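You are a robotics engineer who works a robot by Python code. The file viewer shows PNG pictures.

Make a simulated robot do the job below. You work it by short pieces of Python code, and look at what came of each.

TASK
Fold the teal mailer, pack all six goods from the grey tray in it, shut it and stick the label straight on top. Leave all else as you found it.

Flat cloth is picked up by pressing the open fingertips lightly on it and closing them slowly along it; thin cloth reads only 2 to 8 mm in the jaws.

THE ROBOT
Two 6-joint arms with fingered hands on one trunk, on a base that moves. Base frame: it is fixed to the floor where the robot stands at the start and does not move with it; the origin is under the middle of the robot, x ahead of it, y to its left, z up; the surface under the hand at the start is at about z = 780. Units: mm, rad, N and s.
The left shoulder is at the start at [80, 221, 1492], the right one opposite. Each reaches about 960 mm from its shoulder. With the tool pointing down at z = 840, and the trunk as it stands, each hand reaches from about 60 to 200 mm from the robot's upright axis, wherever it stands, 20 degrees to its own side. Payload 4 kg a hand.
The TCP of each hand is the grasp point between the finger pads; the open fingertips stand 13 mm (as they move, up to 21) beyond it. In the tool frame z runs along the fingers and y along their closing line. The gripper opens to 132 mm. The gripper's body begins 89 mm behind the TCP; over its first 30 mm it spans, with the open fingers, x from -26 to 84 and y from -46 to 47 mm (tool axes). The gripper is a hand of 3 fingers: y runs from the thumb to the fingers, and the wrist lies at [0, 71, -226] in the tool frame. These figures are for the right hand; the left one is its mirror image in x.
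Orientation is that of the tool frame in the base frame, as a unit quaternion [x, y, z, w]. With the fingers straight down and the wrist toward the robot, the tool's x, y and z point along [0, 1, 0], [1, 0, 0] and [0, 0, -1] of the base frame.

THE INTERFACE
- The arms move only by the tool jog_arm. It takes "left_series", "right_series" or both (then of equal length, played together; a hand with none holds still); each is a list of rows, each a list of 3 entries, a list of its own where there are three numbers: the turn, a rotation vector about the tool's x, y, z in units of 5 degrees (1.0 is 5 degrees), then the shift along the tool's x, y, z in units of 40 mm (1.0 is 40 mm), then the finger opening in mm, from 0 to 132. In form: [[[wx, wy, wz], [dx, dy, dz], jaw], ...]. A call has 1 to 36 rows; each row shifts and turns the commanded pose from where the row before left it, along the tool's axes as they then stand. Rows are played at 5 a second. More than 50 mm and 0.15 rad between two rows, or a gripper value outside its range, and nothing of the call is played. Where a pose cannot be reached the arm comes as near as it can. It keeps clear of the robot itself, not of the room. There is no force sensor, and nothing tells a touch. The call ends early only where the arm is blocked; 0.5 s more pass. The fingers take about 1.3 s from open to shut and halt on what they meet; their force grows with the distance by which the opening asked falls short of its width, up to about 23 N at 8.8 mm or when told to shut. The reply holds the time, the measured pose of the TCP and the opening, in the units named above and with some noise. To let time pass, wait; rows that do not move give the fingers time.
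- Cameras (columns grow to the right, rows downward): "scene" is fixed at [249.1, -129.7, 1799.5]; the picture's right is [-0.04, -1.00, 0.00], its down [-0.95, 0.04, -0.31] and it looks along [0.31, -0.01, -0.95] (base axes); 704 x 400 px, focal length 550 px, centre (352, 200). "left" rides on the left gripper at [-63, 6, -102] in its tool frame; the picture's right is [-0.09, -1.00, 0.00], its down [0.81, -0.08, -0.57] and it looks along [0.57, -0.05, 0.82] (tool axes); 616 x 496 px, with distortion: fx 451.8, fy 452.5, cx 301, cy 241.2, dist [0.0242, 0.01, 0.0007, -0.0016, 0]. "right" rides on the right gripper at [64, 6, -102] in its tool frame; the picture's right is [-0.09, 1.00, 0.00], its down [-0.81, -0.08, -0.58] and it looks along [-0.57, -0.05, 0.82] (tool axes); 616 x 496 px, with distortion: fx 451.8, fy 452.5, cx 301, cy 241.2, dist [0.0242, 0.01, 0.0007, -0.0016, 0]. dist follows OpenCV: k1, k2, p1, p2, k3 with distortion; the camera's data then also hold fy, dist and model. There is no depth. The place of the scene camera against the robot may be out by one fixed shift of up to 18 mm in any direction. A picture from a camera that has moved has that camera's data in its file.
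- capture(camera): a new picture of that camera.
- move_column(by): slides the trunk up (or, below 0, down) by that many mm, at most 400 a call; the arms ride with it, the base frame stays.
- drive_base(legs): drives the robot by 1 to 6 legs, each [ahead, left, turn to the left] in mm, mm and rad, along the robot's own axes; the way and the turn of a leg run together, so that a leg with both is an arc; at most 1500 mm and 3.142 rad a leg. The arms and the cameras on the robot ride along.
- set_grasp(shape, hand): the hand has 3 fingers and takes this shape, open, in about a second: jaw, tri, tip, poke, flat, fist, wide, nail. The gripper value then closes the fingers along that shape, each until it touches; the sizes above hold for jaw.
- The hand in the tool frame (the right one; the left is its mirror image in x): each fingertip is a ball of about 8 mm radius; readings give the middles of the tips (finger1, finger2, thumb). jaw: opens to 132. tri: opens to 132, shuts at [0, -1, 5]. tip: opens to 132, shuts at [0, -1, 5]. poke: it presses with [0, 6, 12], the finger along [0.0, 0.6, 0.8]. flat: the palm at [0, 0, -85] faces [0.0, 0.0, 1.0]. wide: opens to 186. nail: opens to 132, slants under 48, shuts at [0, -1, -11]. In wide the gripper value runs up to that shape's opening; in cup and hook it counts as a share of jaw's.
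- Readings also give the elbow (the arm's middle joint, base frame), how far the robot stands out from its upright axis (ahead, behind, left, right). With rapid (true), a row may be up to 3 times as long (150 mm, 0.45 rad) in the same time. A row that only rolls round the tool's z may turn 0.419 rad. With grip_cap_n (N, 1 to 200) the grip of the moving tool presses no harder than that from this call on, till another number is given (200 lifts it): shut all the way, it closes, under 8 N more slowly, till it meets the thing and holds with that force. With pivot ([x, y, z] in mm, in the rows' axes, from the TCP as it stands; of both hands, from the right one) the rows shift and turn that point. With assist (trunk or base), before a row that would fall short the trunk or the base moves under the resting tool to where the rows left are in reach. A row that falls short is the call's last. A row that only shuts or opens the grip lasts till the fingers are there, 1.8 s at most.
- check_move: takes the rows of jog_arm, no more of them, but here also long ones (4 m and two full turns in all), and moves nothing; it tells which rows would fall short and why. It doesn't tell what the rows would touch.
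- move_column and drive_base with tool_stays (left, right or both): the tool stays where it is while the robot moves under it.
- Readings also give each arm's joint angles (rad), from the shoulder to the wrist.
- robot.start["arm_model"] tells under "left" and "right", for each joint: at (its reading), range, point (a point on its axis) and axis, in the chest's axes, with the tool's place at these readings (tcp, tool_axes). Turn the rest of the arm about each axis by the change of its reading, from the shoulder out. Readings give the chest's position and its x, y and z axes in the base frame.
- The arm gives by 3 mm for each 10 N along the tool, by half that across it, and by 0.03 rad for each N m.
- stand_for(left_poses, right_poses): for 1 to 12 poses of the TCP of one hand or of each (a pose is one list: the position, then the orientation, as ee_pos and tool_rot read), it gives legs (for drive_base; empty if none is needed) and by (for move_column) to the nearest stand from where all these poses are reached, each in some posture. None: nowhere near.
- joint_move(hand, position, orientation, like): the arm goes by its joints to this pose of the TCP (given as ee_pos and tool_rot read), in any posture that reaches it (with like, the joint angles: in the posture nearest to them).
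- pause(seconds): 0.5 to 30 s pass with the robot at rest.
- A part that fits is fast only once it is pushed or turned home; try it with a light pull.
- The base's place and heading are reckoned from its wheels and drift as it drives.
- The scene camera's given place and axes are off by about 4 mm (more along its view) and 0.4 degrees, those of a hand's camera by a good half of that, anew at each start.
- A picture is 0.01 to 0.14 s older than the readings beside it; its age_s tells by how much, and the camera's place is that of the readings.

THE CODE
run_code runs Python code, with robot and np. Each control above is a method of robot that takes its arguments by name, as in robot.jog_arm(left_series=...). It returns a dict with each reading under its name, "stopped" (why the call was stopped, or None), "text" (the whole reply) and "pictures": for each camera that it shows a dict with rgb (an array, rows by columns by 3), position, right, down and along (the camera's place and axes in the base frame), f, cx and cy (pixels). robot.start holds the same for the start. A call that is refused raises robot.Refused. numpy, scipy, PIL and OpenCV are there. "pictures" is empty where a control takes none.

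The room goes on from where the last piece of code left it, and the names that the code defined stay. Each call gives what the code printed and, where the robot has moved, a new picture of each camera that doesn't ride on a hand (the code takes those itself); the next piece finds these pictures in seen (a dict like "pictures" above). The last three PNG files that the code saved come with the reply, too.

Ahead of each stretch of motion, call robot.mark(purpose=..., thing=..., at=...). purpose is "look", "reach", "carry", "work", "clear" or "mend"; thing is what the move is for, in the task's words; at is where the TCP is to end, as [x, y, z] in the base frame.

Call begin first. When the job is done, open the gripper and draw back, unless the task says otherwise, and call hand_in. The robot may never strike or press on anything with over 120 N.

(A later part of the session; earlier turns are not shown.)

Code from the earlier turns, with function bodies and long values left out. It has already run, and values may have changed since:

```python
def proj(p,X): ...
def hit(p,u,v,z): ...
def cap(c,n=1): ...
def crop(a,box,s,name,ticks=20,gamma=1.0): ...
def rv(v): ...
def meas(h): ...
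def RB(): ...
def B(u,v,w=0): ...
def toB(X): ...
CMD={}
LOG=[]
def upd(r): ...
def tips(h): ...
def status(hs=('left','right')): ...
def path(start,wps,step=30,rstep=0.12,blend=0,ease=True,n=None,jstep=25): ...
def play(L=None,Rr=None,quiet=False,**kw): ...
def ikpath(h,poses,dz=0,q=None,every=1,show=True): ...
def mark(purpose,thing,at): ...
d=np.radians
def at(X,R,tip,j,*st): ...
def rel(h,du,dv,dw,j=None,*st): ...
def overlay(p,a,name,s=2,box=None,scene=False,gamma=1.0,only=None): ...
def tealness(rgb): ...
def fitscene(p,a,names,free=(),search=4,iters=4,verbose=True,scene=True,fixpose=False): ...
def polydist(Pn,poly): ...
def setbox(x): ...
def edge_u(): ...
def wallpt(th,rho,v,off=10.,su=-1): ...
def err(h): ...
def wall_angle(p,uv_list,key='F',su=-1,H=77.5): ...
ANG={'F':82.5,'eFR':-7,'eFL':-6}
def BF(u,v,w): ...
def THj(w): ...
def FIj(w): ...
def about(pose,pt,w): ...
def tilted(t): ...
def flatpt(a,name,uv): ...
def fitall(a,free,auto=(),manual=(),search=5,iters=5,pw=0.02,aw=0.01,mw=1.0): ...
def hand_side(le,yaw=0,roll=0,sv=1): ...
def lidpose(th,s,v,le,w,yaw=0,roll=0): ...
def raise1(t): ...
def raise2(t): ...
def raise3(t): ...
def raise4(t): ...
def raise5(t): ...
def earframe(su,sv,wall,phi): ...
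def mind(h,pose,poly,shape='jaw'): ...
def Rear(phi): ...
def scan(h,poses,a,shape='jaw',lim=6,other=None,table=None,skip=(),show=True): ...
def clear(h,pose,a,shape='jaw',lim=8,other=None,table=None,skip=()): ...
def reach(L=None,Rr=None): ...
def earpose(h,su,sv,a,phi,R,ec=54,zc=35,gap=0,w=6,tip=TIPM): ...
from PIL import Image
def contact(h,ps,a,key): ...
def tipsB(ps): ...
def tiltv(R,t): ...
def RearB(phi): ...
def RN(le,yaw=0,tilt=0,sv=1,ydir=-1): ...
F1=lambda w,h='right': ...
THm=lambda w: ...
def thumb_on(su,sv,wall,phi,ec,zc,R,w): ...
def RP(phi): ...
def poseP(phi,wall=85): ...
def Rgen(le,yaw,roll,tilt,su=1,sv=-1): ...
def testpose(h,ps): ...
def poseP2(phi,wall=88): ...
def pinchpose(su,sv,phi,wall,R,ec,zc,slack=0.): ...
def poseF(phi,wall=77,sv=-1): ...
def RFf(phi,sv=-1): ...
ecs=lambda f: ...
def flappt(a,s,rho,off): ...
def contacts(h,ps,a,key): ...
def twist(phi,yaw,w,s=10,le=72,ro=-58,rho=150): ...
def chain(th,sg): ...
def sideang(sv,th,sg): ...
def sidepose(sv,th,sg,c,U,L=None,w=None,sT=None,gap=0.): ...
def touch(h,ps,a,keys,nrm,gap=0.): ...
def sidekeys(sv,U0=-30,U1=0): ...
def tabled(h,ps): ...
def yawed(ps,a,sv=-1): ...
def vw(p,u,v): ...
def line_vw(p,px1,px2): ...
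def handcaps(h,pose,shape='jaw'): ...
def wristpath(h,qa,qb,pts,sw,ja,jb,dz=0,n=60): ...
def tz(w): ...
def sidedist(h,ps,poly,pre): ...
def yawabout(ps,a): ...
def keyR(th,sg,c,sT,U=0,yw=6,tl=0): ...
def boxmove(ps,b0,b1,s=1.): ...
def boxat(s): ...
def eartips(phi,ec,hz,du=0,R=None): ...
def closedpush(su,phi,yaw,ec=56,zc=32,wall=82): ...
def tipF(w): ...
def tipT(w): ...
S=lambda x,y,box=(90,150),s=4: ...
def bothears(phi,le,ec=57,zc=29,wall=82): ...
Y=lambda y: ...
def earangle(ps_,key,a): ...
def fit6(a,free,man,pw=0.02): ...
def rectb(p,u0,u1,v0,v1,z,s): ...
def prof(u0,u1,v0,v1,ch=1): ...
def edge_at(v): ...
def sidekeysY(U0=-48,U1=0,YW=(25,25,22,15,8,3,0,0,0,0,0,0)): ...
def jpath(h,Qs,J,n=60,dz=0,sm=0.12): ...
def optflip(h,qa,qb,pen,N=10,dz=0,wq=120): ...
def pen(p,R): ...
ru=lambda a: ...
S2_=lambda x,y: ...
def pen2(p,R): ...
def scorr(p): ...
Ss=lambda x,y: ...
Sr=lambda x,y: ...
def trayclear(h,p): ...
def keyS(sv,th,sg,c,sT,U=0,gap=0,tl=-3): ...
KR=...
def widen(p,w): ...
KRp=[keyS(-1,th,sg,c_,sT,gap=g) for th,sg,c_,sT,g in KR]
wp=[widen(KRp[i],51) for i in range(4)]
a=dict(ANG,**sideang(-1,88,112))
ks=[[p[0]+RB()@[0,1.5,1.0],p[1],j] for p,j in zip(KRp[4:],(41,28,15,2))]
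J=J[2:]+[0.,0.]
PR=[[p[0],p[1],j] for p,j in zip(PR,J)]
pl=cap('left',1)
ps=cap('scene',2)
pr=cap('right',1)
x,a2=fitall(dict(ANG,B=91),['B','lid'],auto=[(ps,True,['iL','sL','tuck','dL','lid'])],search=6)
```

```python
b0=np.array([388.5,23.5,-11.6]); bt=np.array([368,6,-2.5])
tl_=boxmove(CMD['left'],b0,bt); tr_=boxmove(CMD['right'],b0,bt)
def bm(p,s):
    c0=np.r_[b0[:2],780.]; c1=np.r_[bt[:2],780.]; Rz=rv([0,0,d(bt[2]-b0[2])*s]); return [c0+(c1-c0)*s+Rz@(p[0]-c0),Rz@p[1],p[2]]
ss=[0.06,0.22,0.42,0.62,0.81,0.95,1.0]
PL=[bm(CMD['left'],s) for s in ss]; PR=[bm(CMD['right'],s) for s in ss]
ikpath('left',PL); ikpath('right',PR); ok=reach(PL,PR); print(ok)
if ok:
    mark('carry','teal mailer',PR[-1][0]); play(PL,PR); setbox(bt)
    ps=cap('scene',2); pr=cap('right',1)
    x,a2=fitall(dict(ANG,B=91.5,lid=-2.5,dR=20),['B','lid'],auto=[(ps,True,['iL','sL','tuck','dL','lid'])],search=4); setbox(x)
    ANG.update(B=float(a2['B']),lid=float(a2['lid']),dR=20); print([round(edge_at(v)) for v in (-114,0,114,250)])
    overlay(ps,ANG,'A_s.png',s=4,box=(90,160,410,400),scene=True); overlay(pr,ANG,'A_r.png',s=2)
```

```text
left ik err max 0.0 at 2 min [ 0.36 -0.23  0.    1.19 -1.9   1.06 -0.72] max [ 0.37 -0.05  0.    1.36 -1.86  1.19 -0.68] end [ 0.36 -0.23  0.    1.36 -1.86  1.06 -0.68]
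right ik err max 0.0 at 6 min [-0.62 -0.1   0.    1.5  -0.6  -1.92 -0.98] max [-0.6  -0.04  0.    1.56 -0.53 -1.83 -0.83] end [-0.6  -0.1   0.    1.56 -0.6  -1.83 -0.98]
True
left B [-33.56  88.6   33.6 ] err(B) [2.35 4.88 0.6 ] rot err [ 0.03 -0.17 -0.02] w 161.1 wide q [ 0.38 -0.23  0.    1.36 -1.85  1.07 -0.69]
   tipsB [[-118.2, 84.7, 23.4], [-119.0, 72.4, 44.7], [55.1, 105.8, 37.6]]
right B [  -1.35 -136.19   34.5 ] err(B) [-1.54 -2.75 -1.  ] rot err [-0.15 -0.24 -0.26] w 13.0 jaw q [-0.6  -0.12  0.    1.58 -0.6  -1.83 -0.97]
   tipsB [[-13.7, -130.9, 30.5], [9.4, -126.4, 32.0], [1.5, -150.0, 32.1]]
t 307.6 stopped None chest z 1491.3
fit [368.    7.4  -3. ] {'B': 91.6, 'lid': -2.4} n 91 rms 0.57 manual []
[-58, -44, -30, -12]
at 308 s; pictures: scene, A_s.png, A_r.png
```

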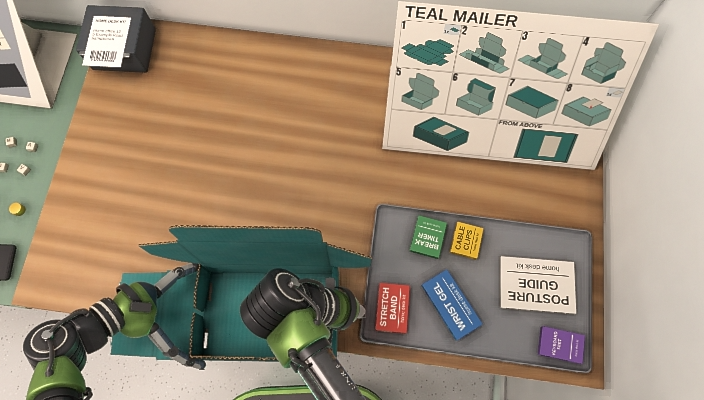

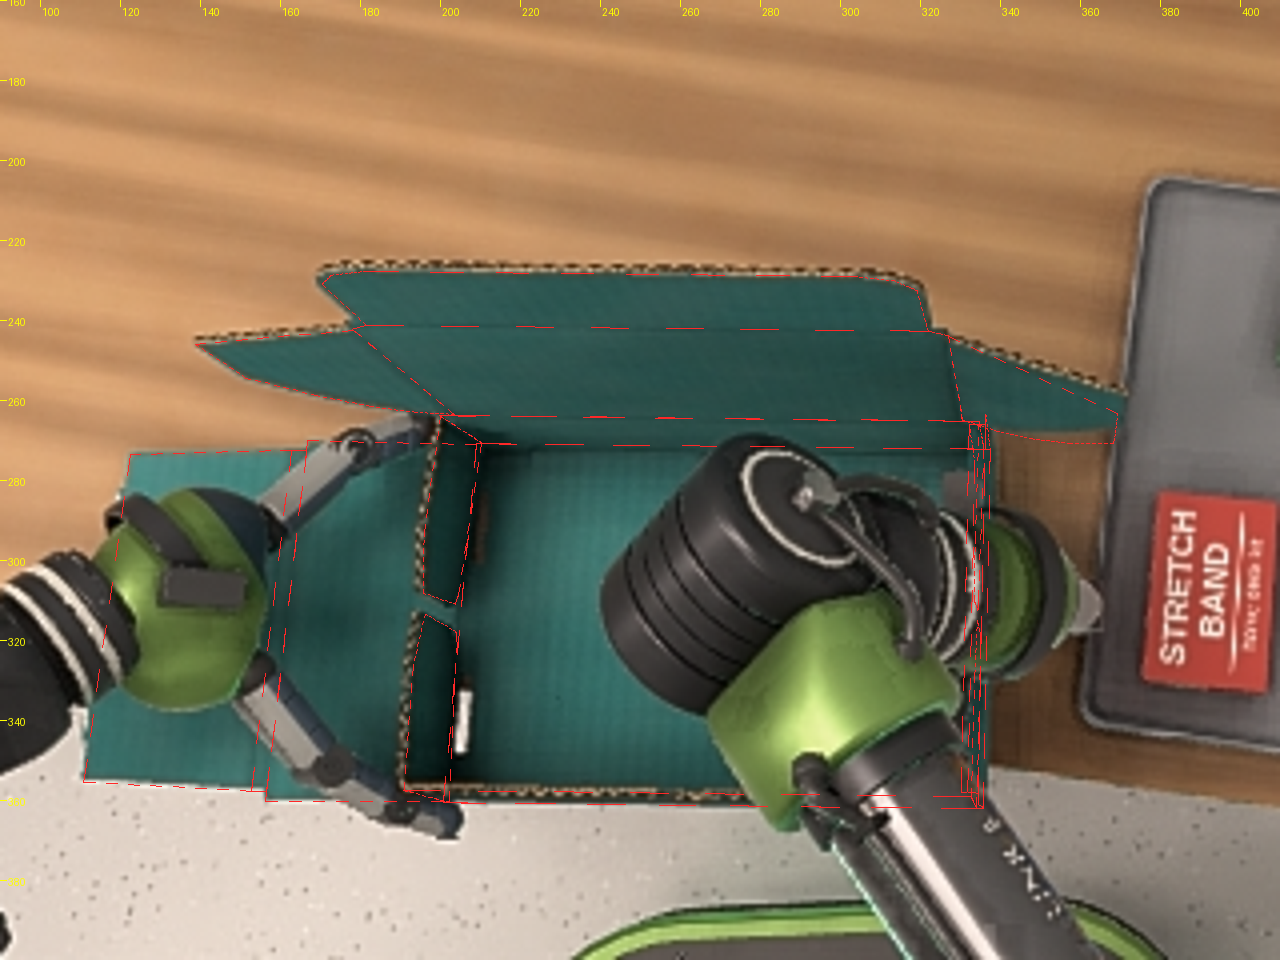

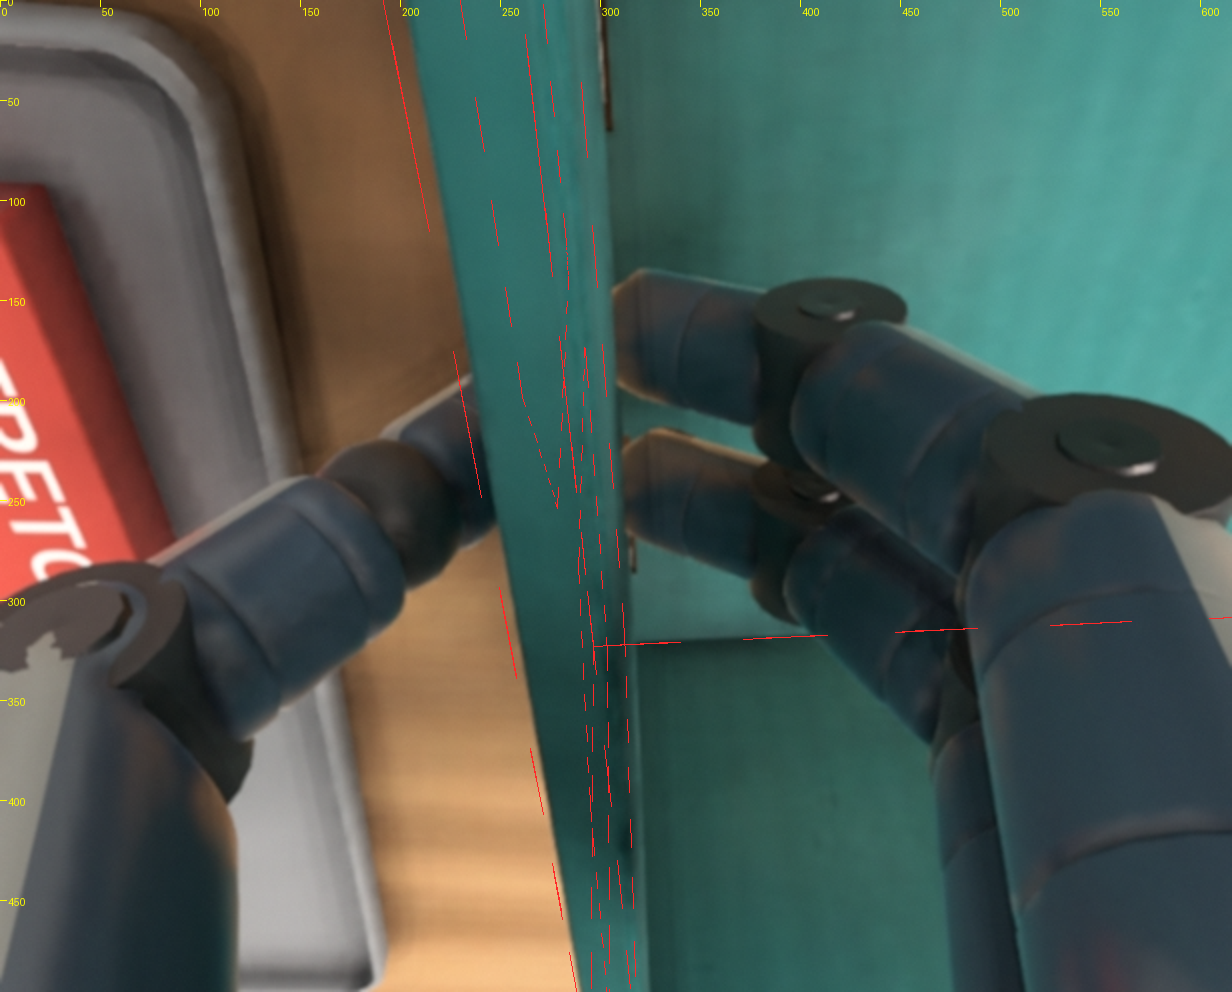

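```python
R0=CMD['left'][1]; wd=120; TT=np.array([-0.5,-69.6,3.8])
RMr=[meas('right')[0],meas('right')[1],9]
for yaw in (-20,-24):
    R=rv([0,0,d(yaw)])@RN(51,sv=-1)
    hov=at(B(-48,-113,97.5),R,TT,wd)
    c=CMD['left']; c0=[c[0],c[1],186.]
    wps=[[B(0,120,36),R0,186],[B(-8,146,50),rv([0,0,d(-4)])@R0,178],[B(-40,144,98),rv([0,0,d(-14)])@RN(55,sv=-1),145],[B(-70,60,124),rv([0,0,d(yaw-3)])@RN(53,sv=-1),122],[hov[0]+RB()@[2,40,10],R,wd],hov]
    Pa=[c0]+path(c0,wps,step=32,blend=0.6)
    print(len(Pa)); scan('left',Pa[2:],dict(ANG,F=88,B=88),lim=10,other=('right',[RMr]))
    ikpath('left',Pa); dn=[hov[0]-[0,0,16],R,wd]; print(clear('left',[hov[0]-[0,0,9],R,wd],dict(ANG,F=88),lim=10,other=('right',RMr),skip=('iR','rR','sR','eFR'))); print(reach(Pa+[dn]))
```

```text
13
left near: [(5.3, 1, 'thd', 'eBL'), (6.9, 10, 'thd', 'rR'), (7.0, 10, 'thd', 'iR'), (7.2, 10, 'thm', 'Ocam'), (8.1, 10, 'thd', 'sR'), (9.5, 9, 'thm', 'Of1p'), (10.0, 10, 'thd', 'Ocam'), (10.5, 9, 'thd', 'Of1p')]
left ik err max 0.0 at 1 min [-0.53 -0.46  0.    1.36 -2.12  0.64 -0.68] max [ 0.49 -0.2   0.    1.83 -1.86  1.45 -0.15] end [-0.53 -0.42  0.    1.77 -2.12  0.64 -0.15]
[(10.8, 'thm', 'Of1p'), (12.7, 'thp', 'Of1p'), (13.0, 'thm', 'Ocam'), (13.8, 'thp', 'Ocam'), (15.1, 'thd', 'Of1p'), (15.1, 'thp', 'Obody'), (16.4, 'neck', 'Owrist'), (17.1, 'thm', 'Obody')]
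True
13
left near: [(5.4, 1, 'thd', 'eBL'), (6.9, 10, 'thd', 'rR'), (7.0, 10, 'thd', 'iR'), (7.1, 10, 'neck', 'Owrist'), (8.1, 10, 'thd', 'sR'), (8.2, 10, 'thm', 'Ocam'), (8.6, 9, 'thm', 'Of1p'), (8.7, 10, 'body', 'Owrist')]
left ik err max 0.0 at 1 min [-0.48 -0.43  0.    1.36 -2.09  0.74 -0.68] max [ 0.49 -0.2   0.    1.8  -1.86  1.46 -0.23] end [-0.48 -0.4   0.    1.75 -2.09  0.74 -0.23]
[(8.9, 'thm', 'Of1p'), (10.3, 'thp', 'Of1p'), (12.5, 'neck', 'Owrist'), (13.1, 'thp', 'Obody'), (14.0, 'thm', 'Ocam'), (14.3, 'thd', 'Of1p'), (15.1, 'thm', 'Obody'), (15.1, 'thp', 'Ocam')]
True
at 308 s; pictures: scene
```

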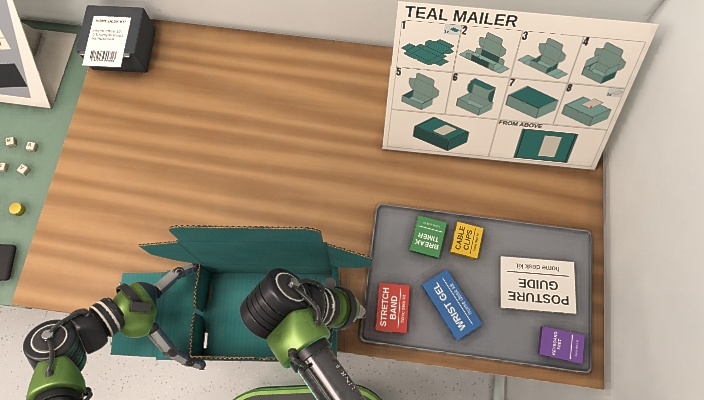

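```python
yaw=-20; R=rv([0,0,d(yaw)])@RN(51,sv=-1); hov=at(B(-48,-113,97.5),R,TT,wd)
wps=[[B(0,124,36),R0,186],[B(-6,152,50),rv([0,0,d(-3)])@R0,180],[B(-40,148,98),rv([0,0,d(-13)])@RN(55,sv=-1),145],[B(-70,60,124),rv([0,0,d(yaw-3)])@RN(53,sv=-1),122],[hov[0]+RB()@[2,40,10],R,wd],hov]
Pa=[c0]+path(c0,wps,step=30,blend=0.6); ok=reach(Pa); scan('left',Pa[2:],dict(ANG,F=88,B=88),lim=8,other=('right',[RMr]))
if ok:
    mark('reach','teal mailer right wall top',hov[0])
    r=play(Pa,grip_cap_n=200); status(['right'])
    pl=cap('left',2); pr=cap('right',2)
    crop(pl,(400,140,616,240),5,'A_l.png',ticks=10); crop(pr,(150,0,450,340),3,'A_r.png',ticks=10); print(proj(pr,tips('left')[2]))
```

```text
left near: [(6.9, 11, 'thd', 'rR'), (7.0, 11, 'thd', 'iR'), (7.2, 11, 'thm', 'Ocam'), (9.5, 10, 'thm', 'Of1p'), (10.0, 11, 'thd', 'Ocam'), (10.5, 10, 'thd', 'Of1p'), (10.7, 11, 'thp', 'Ocam'), (10.9, 11, 'thp', 'Obody')]
left B [-110.01  -85.39  100.2 ] err(B) [ 2.49  1.33 -0.08] rot err [0.11 0.19 0.31] w 121.2 wide q [-0.54 -0.43  0.    1.78 -2.13  0.63 -0.15]
   tipsB [[-173.1, -58.6, 88.1], [-177.4, -72.4, 106.5], [-46.6, -112.1, 96.6]]
t 311.8 stopped None chest z 1491.2
right B [   1.26 -110.7    34.7 ] err(B) [-1.81 -0.12 -0.8 ] rot err [ 0.16 -0.2  -0.13] w 13.3 jaw q [-0.6  -0.11  0.    1.58 -0.6  -1.83 -0.97]
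   tipsB [[-10.2, -101.1, 31.7], [13.1, -101.3, 31.9], [2.3, -121.8, 32.7]]
t 311.8 stopped None chest z 1491.2
[260.89 147.02]
at 312 s; pictures: scene, A_l.png, A_r.png
```

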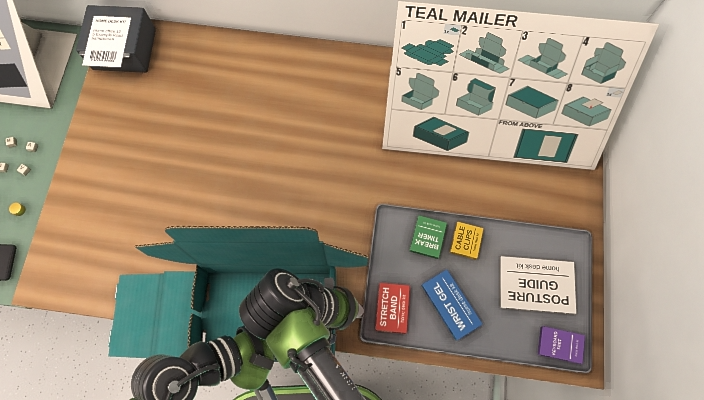

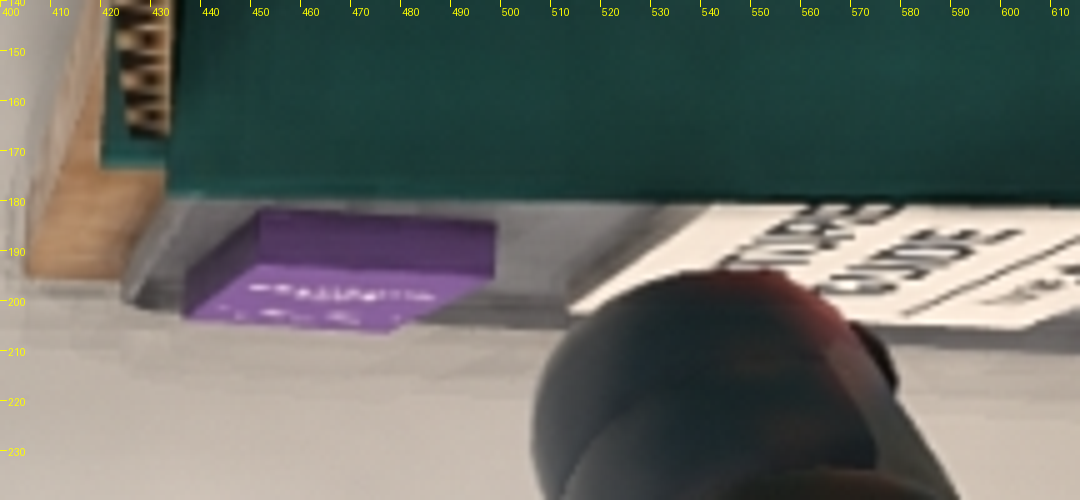

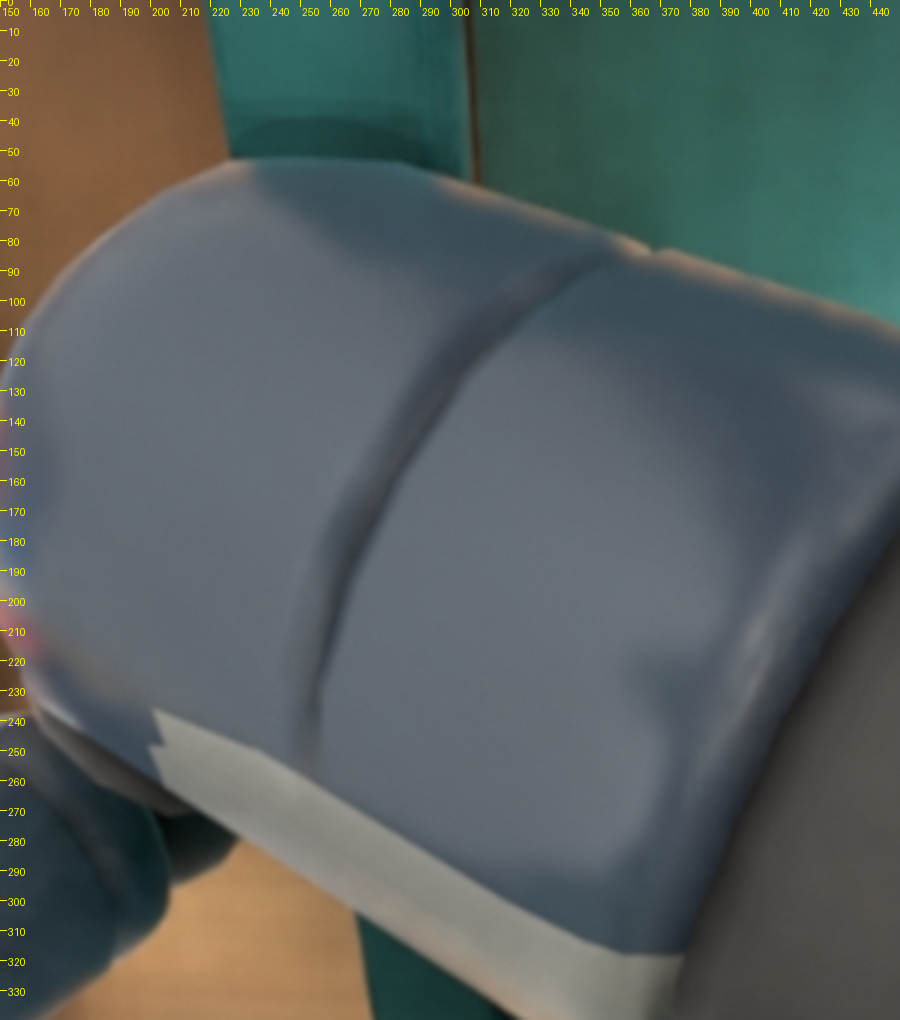

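```python
vb=toB(hit(pr,258,160,780+96.6)); ve=toB(hit(pr,305,40,780+82)); print(vb,ve)
dv=ve[1]+2.2-vb[1]; print(dv)
play(None,[CMD['right']],grip_cap_n=9,quiet=True)
mark('work','teal mailer right wall top',rel('left',0,dv,-15)[0])
play([rel('left',0,dv*0.6,-0.5),rel('left',0,dv,-2),rel('left',0,dv,-6),rel('left',0,dv,-10),rel('left',0,dv,-13),rel('left',0,dv,-15.5),rel('left',0,dv,-15.5)],quiet=True); status()
pl=cap('left',2); pr=cap('right',2)
crop(pl,(400,140,616,240),5,'A_l.png',ticks=10); crop(pr,(150,0,450,340),3,'A_r.png',ticks=10)
```

```text
[ -45.33 -112.48   96.6 ] [ -51.43 -107.61   82.  ]
7.071730961663846
left B [-111.97  -78.58   91.4 ] err(B) [0.53 1.07 6.62] rot err [-0.96 -1.88 -0.17] w 119.3 wide q [-0.5  -0.43  0.    1.74 -2.01  0.62 -0.3 ]
   tipsB [[-174.4, -51.5, 76.5], [-179.4, -64.9, 95.0], [-48.3, -104.9, 91.8]]
right B [   0.87 -110.82   35.1 ] err(B) [-2.2  -0.24 -0.4 ] rot err [ 0.17 -0.43 -0.13] w 10.7 jaw q [-0.6  -0.11  0.    1.58 -0.6  -1.83 -0.97]
   tipsB [[-11.7, -101.4, 30.8], [12.7, -100.4, 31.0], [1.0, -123.4, 32.7]]
t 314.7 stopped None chest z 1491.8
at 315 s; pictures: scene, A_l.png, A_r.png
```

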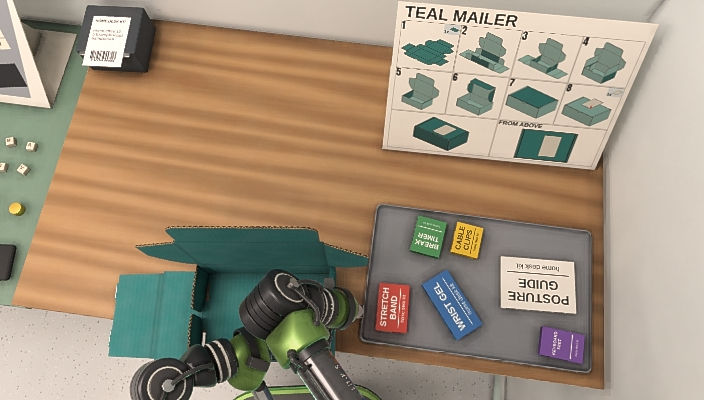

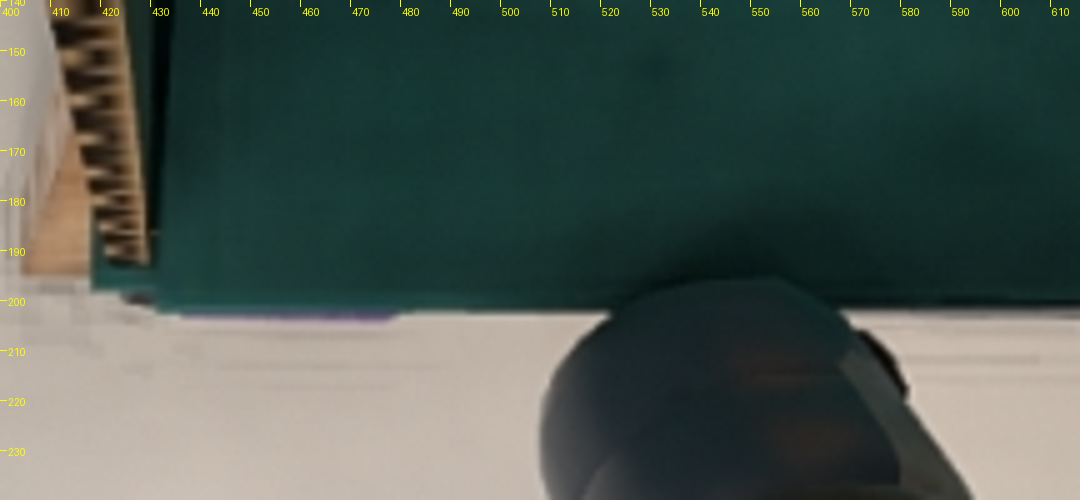

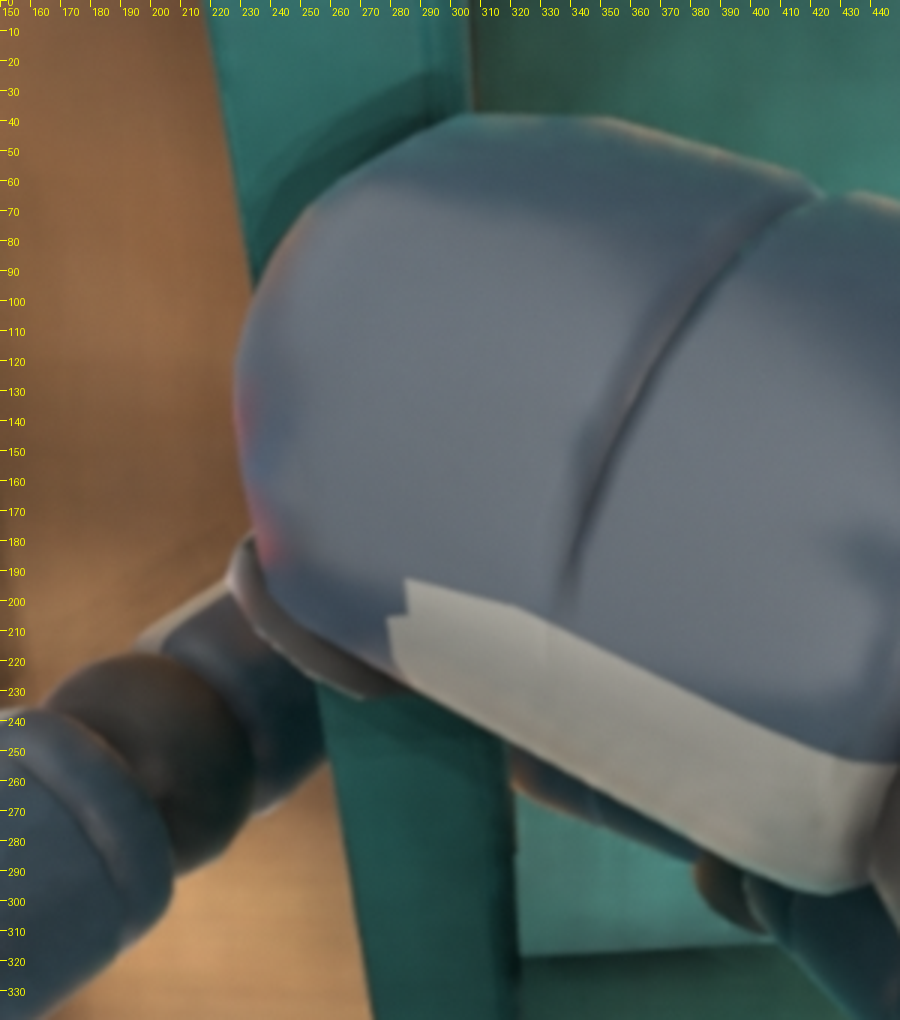

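```python
play([rel('left',0,-0.5,-2),rel('left',0,-1,-4),rel('left',0,-1,-4)],quiet=True); status()
pl=cap('left',2); pr=cap('right',2)
crop(pl,(400,140,616,240),5,'A_l.png',ticks=10); crop(pr,(150,0,450,340),3,'A_r.png',ticks=10)
```

```text
left B [-110.78  -80.22   90.  ] err(B) [1.72 0.43 9.22] rot err [-1.4  -2.59  0.11] w 120.3 wide q [-0.51 -0.43  0.    1.73 -1.99  0.61 -0.33]
   tipsB [[-173.1, -53.6, 74.2], [-178.3, -66.9, 92.7], [-47.0, -106.3, 91.4]]
right B [   1.55 -112.39   35.4 ] err(B) [-1.52 -1.81 -0.1 ] rot err [ 0.06 -0.55 -0.14] w 10.7 jaw q [-0.6  -0.11  0.    1.57 -0.6  -1.83 -0.97]
   tipsB [[-11.1, -103.0, 31.0], [13.4, -102.0, 31.3], [1.7, -125.0, 33.0]]
t 315.4 stopped None chest z 1491.0
at 315 s; pictures: scene, A_l.png, A_r.png
```

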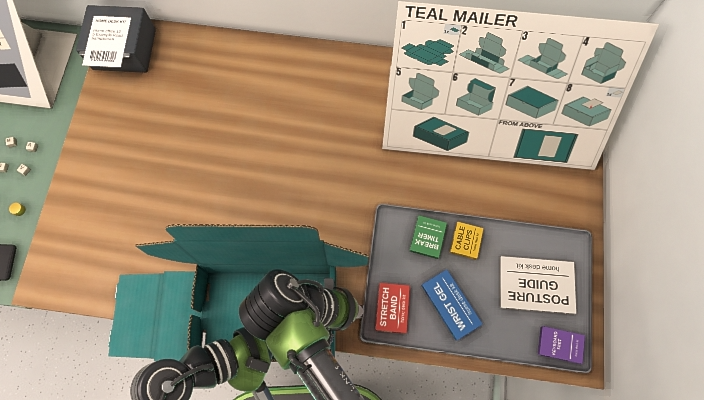

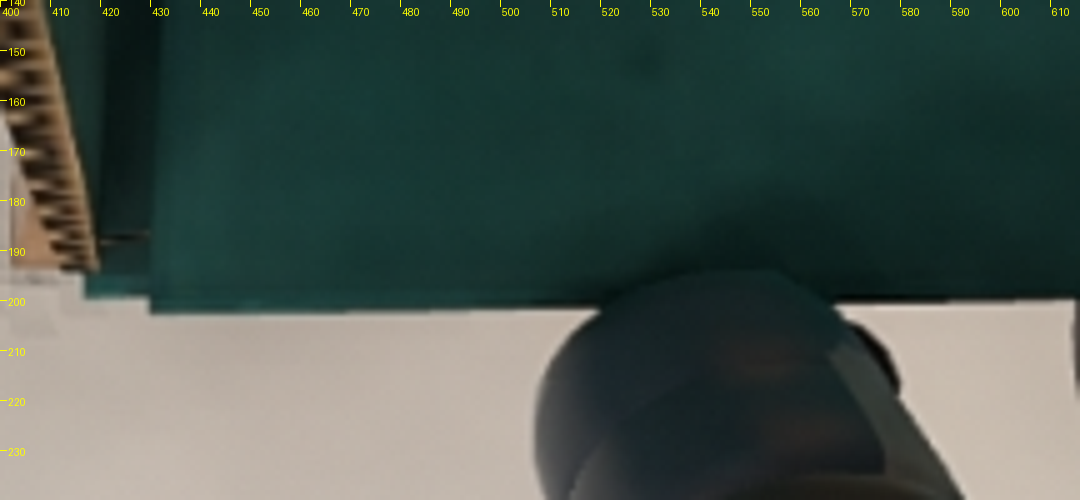

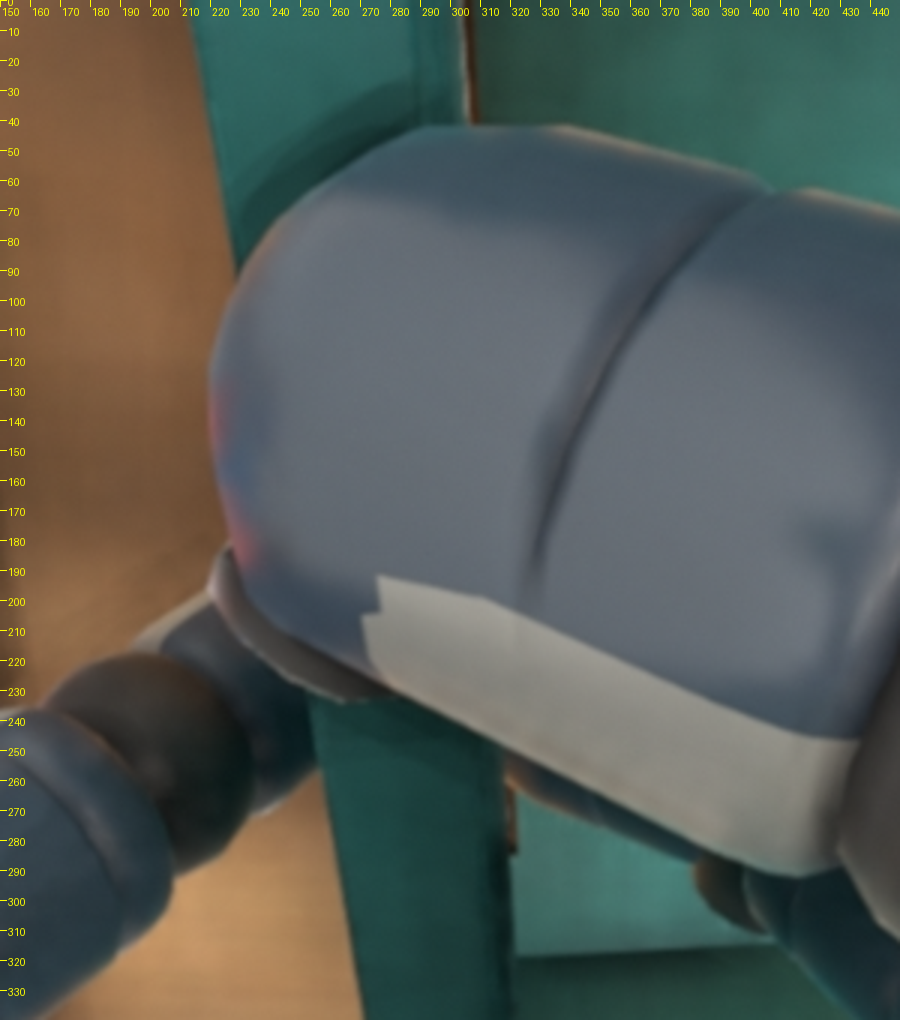

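```python
import inspect
pl=cap('left',3); pr=cap('right',3); ps=cap('scene',3)
crop(pl,(0,0,616,496),1.6,'a.png',50); crop(pr,(0,0,616,496),1.6,'b.png',50); crop(pl,(400,140,616,240),5,'c.png')
status()
```

```text
left B [-110.78  -80.22   90.  ] err(B) [1.72 0.43 9.22] rot err [-1.4  -2.59  0.11] w 120.3 wide q [-0.51 -0.43  0.    1.73 -1.99  0.61 -0.33]
   tipsB [[-173.1, -53.6, 74.2], [-178.3, -66.9, 92.7], [-47.0, -106.3, 91.4]]
right B [   1.55 -112.39   35.4 ] err(B) [-1.52 -1.81 -0.1 ] rot err [ 0.06 -0.55 -0.14] w 10.7 jaw q [-0.6  -0.11  0.    1.57 -0.6  -1.83 -0.97]
   tipsB [[-11.1, -103.0, 31.0], [13.4, -102.0, 31.3], [1.7, -125.0, 33.0]]
t 315.4 stopped None chest z 1491.0
at 315 s; pictures: a.png, b.png, c.png
```

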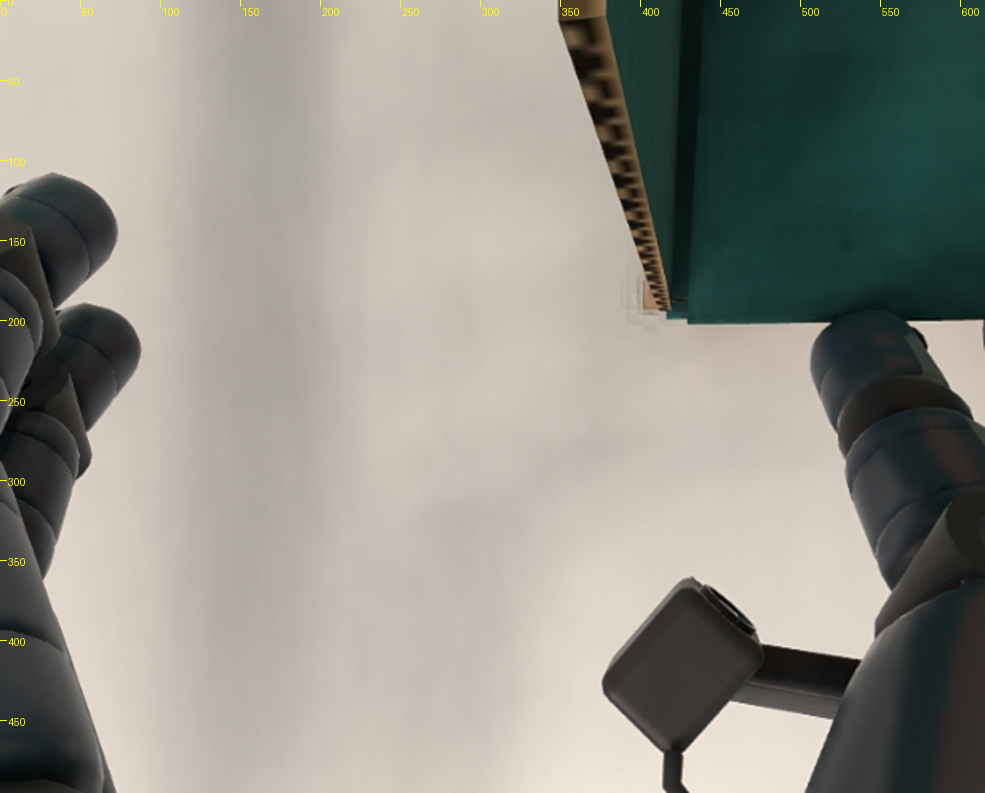

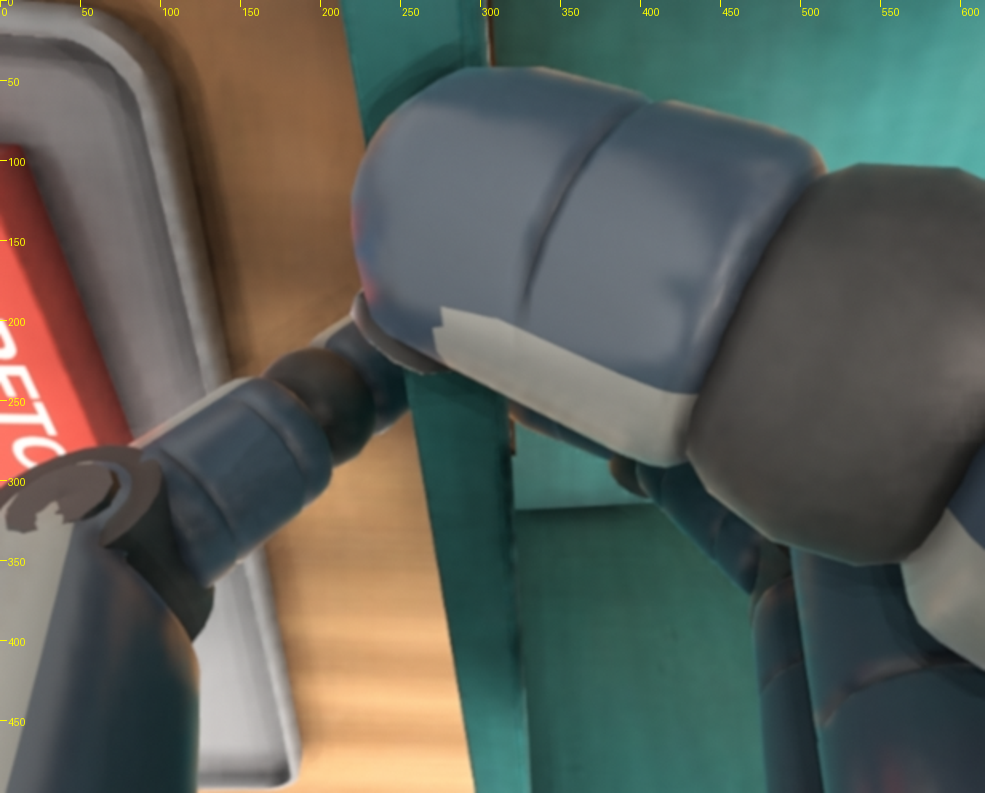

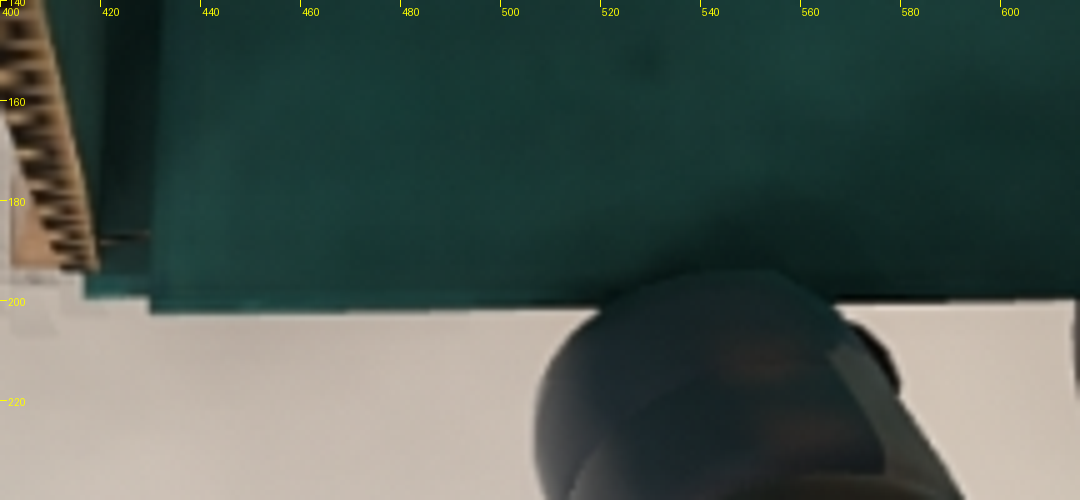

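```python
print([i for i,t in enumerate(LOG) if 'click' in t.lower()], len(LOG))
def stepm(p):
    g=p['rgb'][...,0]
    o=[]
    for x in range(414,460,2):
        col=g[190:215,x]; lo=col[:3].mean(); hi=col[-3:].mean()
        o.append((x,round(190+float(np.sum((hi-col)/(hi-lo))),1)))
    return o
print(stepm(pl))
r=upd(robot.pause(seconds=1.0)); print(r['text'])
pl=cap('left',3); print(stepm(pl)); status()
crop(pl,(400,140,616,240),5,'c.png')
```

```text
[] 114
[(414, 196.0), (416, 197.8), (418, 207.7), (420, 199.7), (422, 199.5), (424, 199.5), (426, 199.5), (428, 199.4), (430, 202.6), (432, 203.2), (434, 203.1), (436, 202.8), (438, 202.9), (440, 203.0), (442, 203.0), (444, 203.1), (446, 203.0), (448, 203.0), (450, 202.9), (452, 202.8), (454, 202.8), (456, 202.8), (458, 202.8)]
t: 316.5
left_ee_pos: [253.0, -66.4, 869.6]
left_tool_rot: [-0.489, 0.757, -0.258, -0.348]
left_width: 120.7
left_shape: wide
left_fingertips: [[-12.1, 68.4, 4.7], [11.3, 67.8, 4.3], [0.0, -70.4, 4.4]]
left_joint angles: [-0.508, -0.433, 0.0, 1.726, -1.983, 0.607, -0.335]
left_elbow: [-26.7, 278.2, 1133.4]
right_ee_pos: [363.7, -104.3, 815.5]
right_tool_rot: [0.013, 0.999, 0.001, 0.029]
right_width: 10.7
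right_shape: jaw
right_fingertips: [[12.6, 9.7, 3.6], [-11.8, 10.1, 4.8], [0.3, -12.6, 2.4]]
right_joint angles: [-0.604, -0.112, 0.0, 1.574, -0.6, -1.829, -0.967]
right_elbow: [74.5, -224.2, 1114.3]
trunk travel left (down, up): [-744.0, 96.0]
robot x, y, heading: [2.0, -1.8, -0.002]
stands out: [408.0, 290.0, 353.0, 320.0]
chest position: [-1.3, 1.4, 1490.9]
chest axes: [[1.0, 0.0, 0.0007], [0.0, 1.0, -0.0005], [-0.0007, 0.0005, 1.0]]
[(414, 196.0), (416, 197.6), (418, 202.5), (420, 200.5), (422, 200.2), (424, 200.2), (426, 200.1), (428, 200.2), (430, 202.0), (432, 203.5), (434, 203.6), (436, 203.4), (438, 203.4), (440, 203.5), (442, 203.5), (444, 203.4), (446, 203.5), (448, 203.4), (450, 203.4), (452, 203.5), (454, 203.1), (456, 203.2), (458, 203.1)]
left B [-110.98  -80.33   89.6 ] err(B) [1.52 0.31 8.82] rot err [-1.25 -2.61  0.1 ] w 120.7 wide q [-0.51 -0.43  0.    1.73 -1.98  0.61 -0.34]
   tipsB [[-173.3, -53.6, 73.8], [-178.5, -67.0, 92.3], [-45.9, -107.5, 90.4]]
right B [   1.55 -112.39   35.5 ] err(B) [-1.52 -1.81  0.  ] rot err [ 0.17 -0.32 -0.13] w 10.7 jaw q [-0.6  -0.11  0.    1.57 -0.6  -1.83 -0.97]
   tipsB [[-11.1, -103.0, 31.2], [13.3, -102.0, 31.4], [1.7, -125.0, 33.1]]
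t 316.5 stopped None chest z 1490.9
at 316 s; pictures: scene, c.png
```

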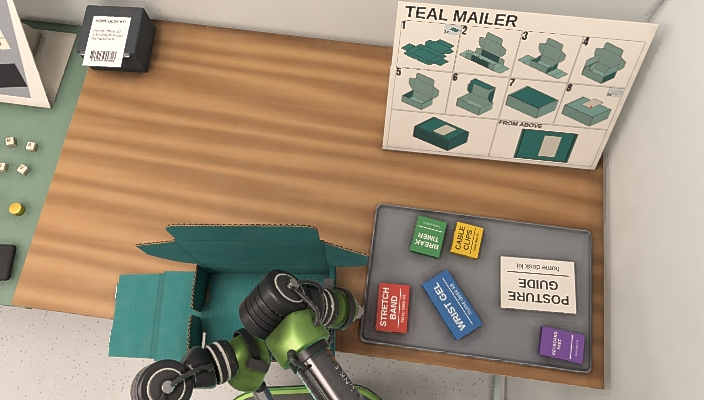

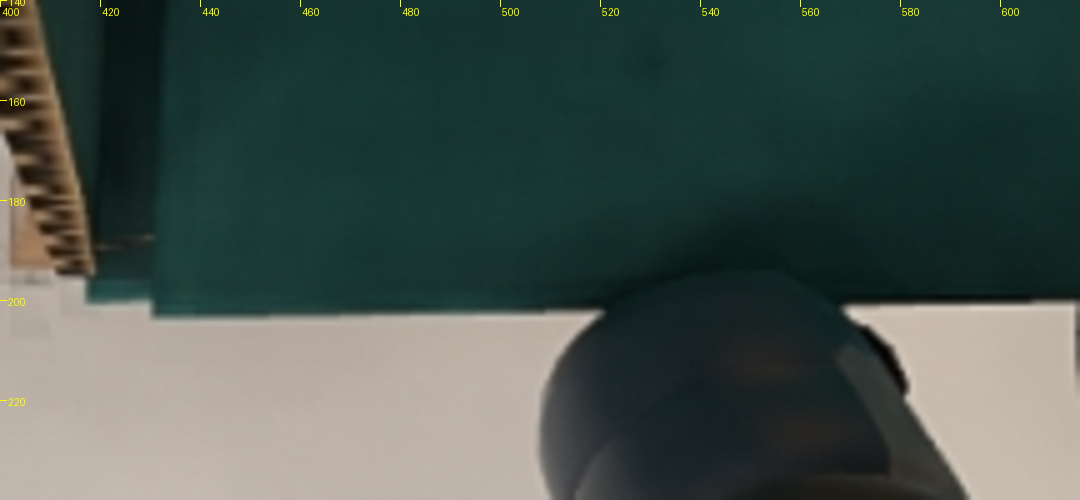

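```python
w=rel('left',0,0,-3); mark('work','mailer side wall, press tabs into slots',w[0])
play(L=path(CMD['left'],[w],step=2,ease=False))
pl=cap('left',3); pr=cap('right',3); print(stepm(pl))
crop(pl,(400,140,616,240),5,'c.png'); crop(pr,(200,0,450,496),2,'b.png')
```

```text
left B [-109.88  -80.27   88.9 ] err(B) [ 2.62  0.37 11.12] rot err [-1.71 -3.21  0.23] w 122.1 wide q [-0.51 -0.43  0.    1.72 -1.96  0.6  -0.36]
   tipsB [[-172.1, -53.8, 72.2], [-177.4, -67.1, 90.8], [-45.3, -107.4, 90.2]]
t 317.4 stopped None chest z 1491.0
[(414, 195.6), (416, 194.9), (418, 202.0), (420, 201.9), (422, 202.0), (424, 201.9), (426, 201.8), (428, 201.8), (430, 202.7), (432, 204.2), (434, 204.3), (436, 204.2), (438, 204.2), (440, 204.2), (442, 204.1), (444, 204.0), (446, 204.0), (448, 204.1), (450, 203.9), (452, 203.8), (454, 203.7), (456, 203.6), (458, 203.6)]
at 317 s; pictures: scene, c.png, b.png
```

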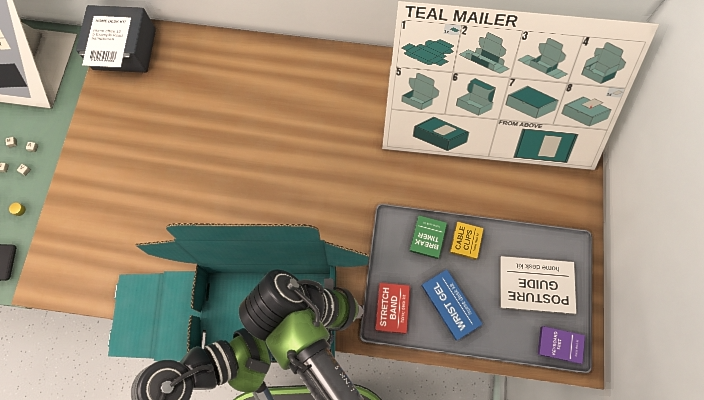

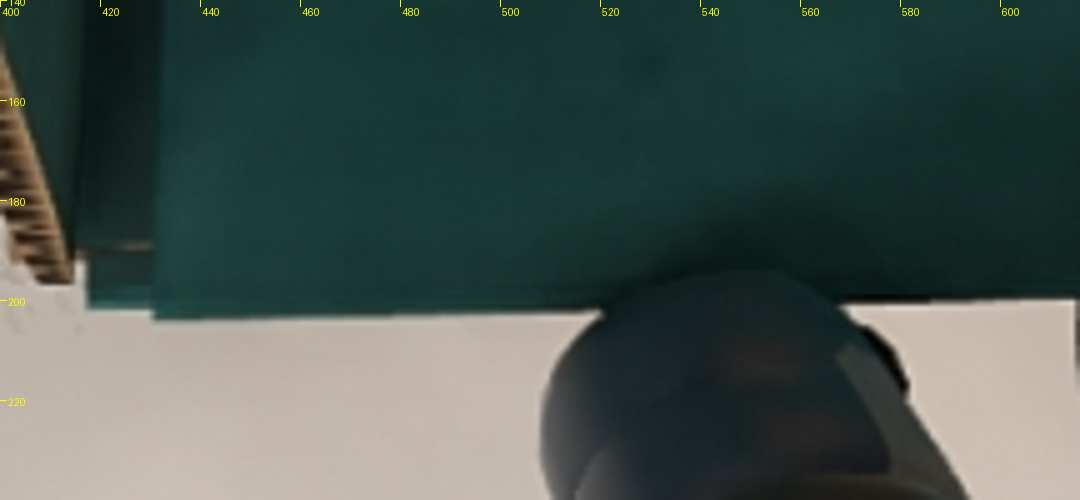

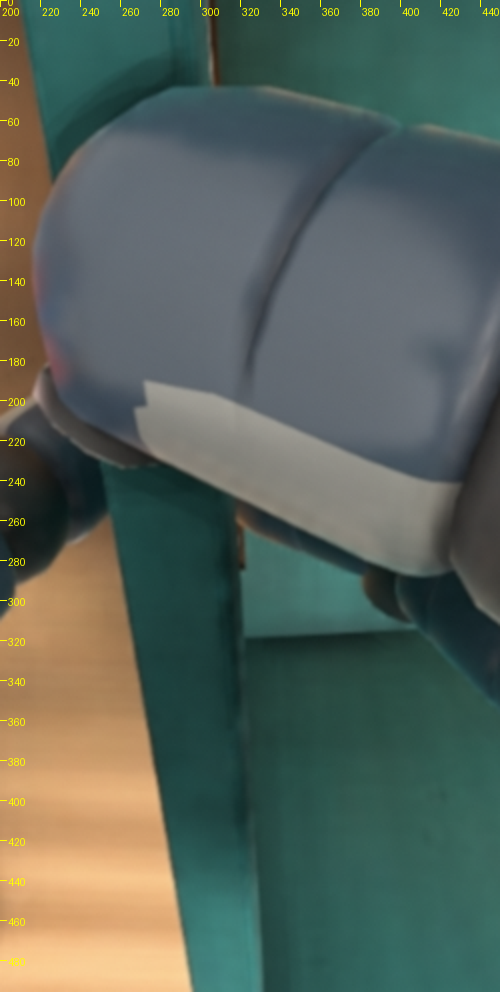

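```python
w=rel('left',0,0,24); mark('clear','mailer side wall',w[0])
play(L=path(CMD['left'],[w],step=8))
pl=cap('left',3); pr0=cap('right',3)
w=rel('right',0,0,0,30); mark('clear','mailer side wall',w[0])
play(Rr=[w],grip_cap_n=200)
pl2=cap('left',3); pr=cap('right',3)
a=crop(pl,(350,0,616,240),2.5,None); b=crop(pl2,(350,0,616,240),2.5,None)
im=Image.new('RGB',(a.width*2,a.height)); im.paste(a,(0,0)); im.paste(b,(a.width,0)); im.save('a.png')
a=crop(pr0,(150,0,450,496),1.8,None); b=crop(pr,(150,0,450,496),1.8,None)
im=Image.new('RGB',(a.width*2,a.height)); im.paste(a,(0,0)); im.paste(b,(a.width,0)); im.save('b.png')
```

```text
left B [-108.68  -78.31  102.9 ] err(B) [3.82 2.34 1.12] rot err [ 0.08 -0.03  0.24] w 121.1 wide q [-0.51 -0.44  0.    1.79 -2.12  0.66 -0.17]
   tipsB [[-171.7, -51.4, 90.5], [-176.0, -65.2, 109.0], [-45.4, -104.8, 99.5]]
t 319.1 stopped None chest z 1491.0
right B [   2.05 -112.26   35.3 ] err(B) [-1.03 -1.69 -0.2 ] rot err [ 0.17 -0.32 -0.13] w 28.4 jaw q [-0.61 -0.11  0.    1.58 -0.6  -1.83 -0.97]
   tipsB [[-10.2, -89.0, 29.0], [13.4, -89.8, 31.0], [2.6, -135.8, 31.1]]
t 320.6 stopped None chest z 1491.0
at 321 s; pictures: scene, a.png, b.png
```

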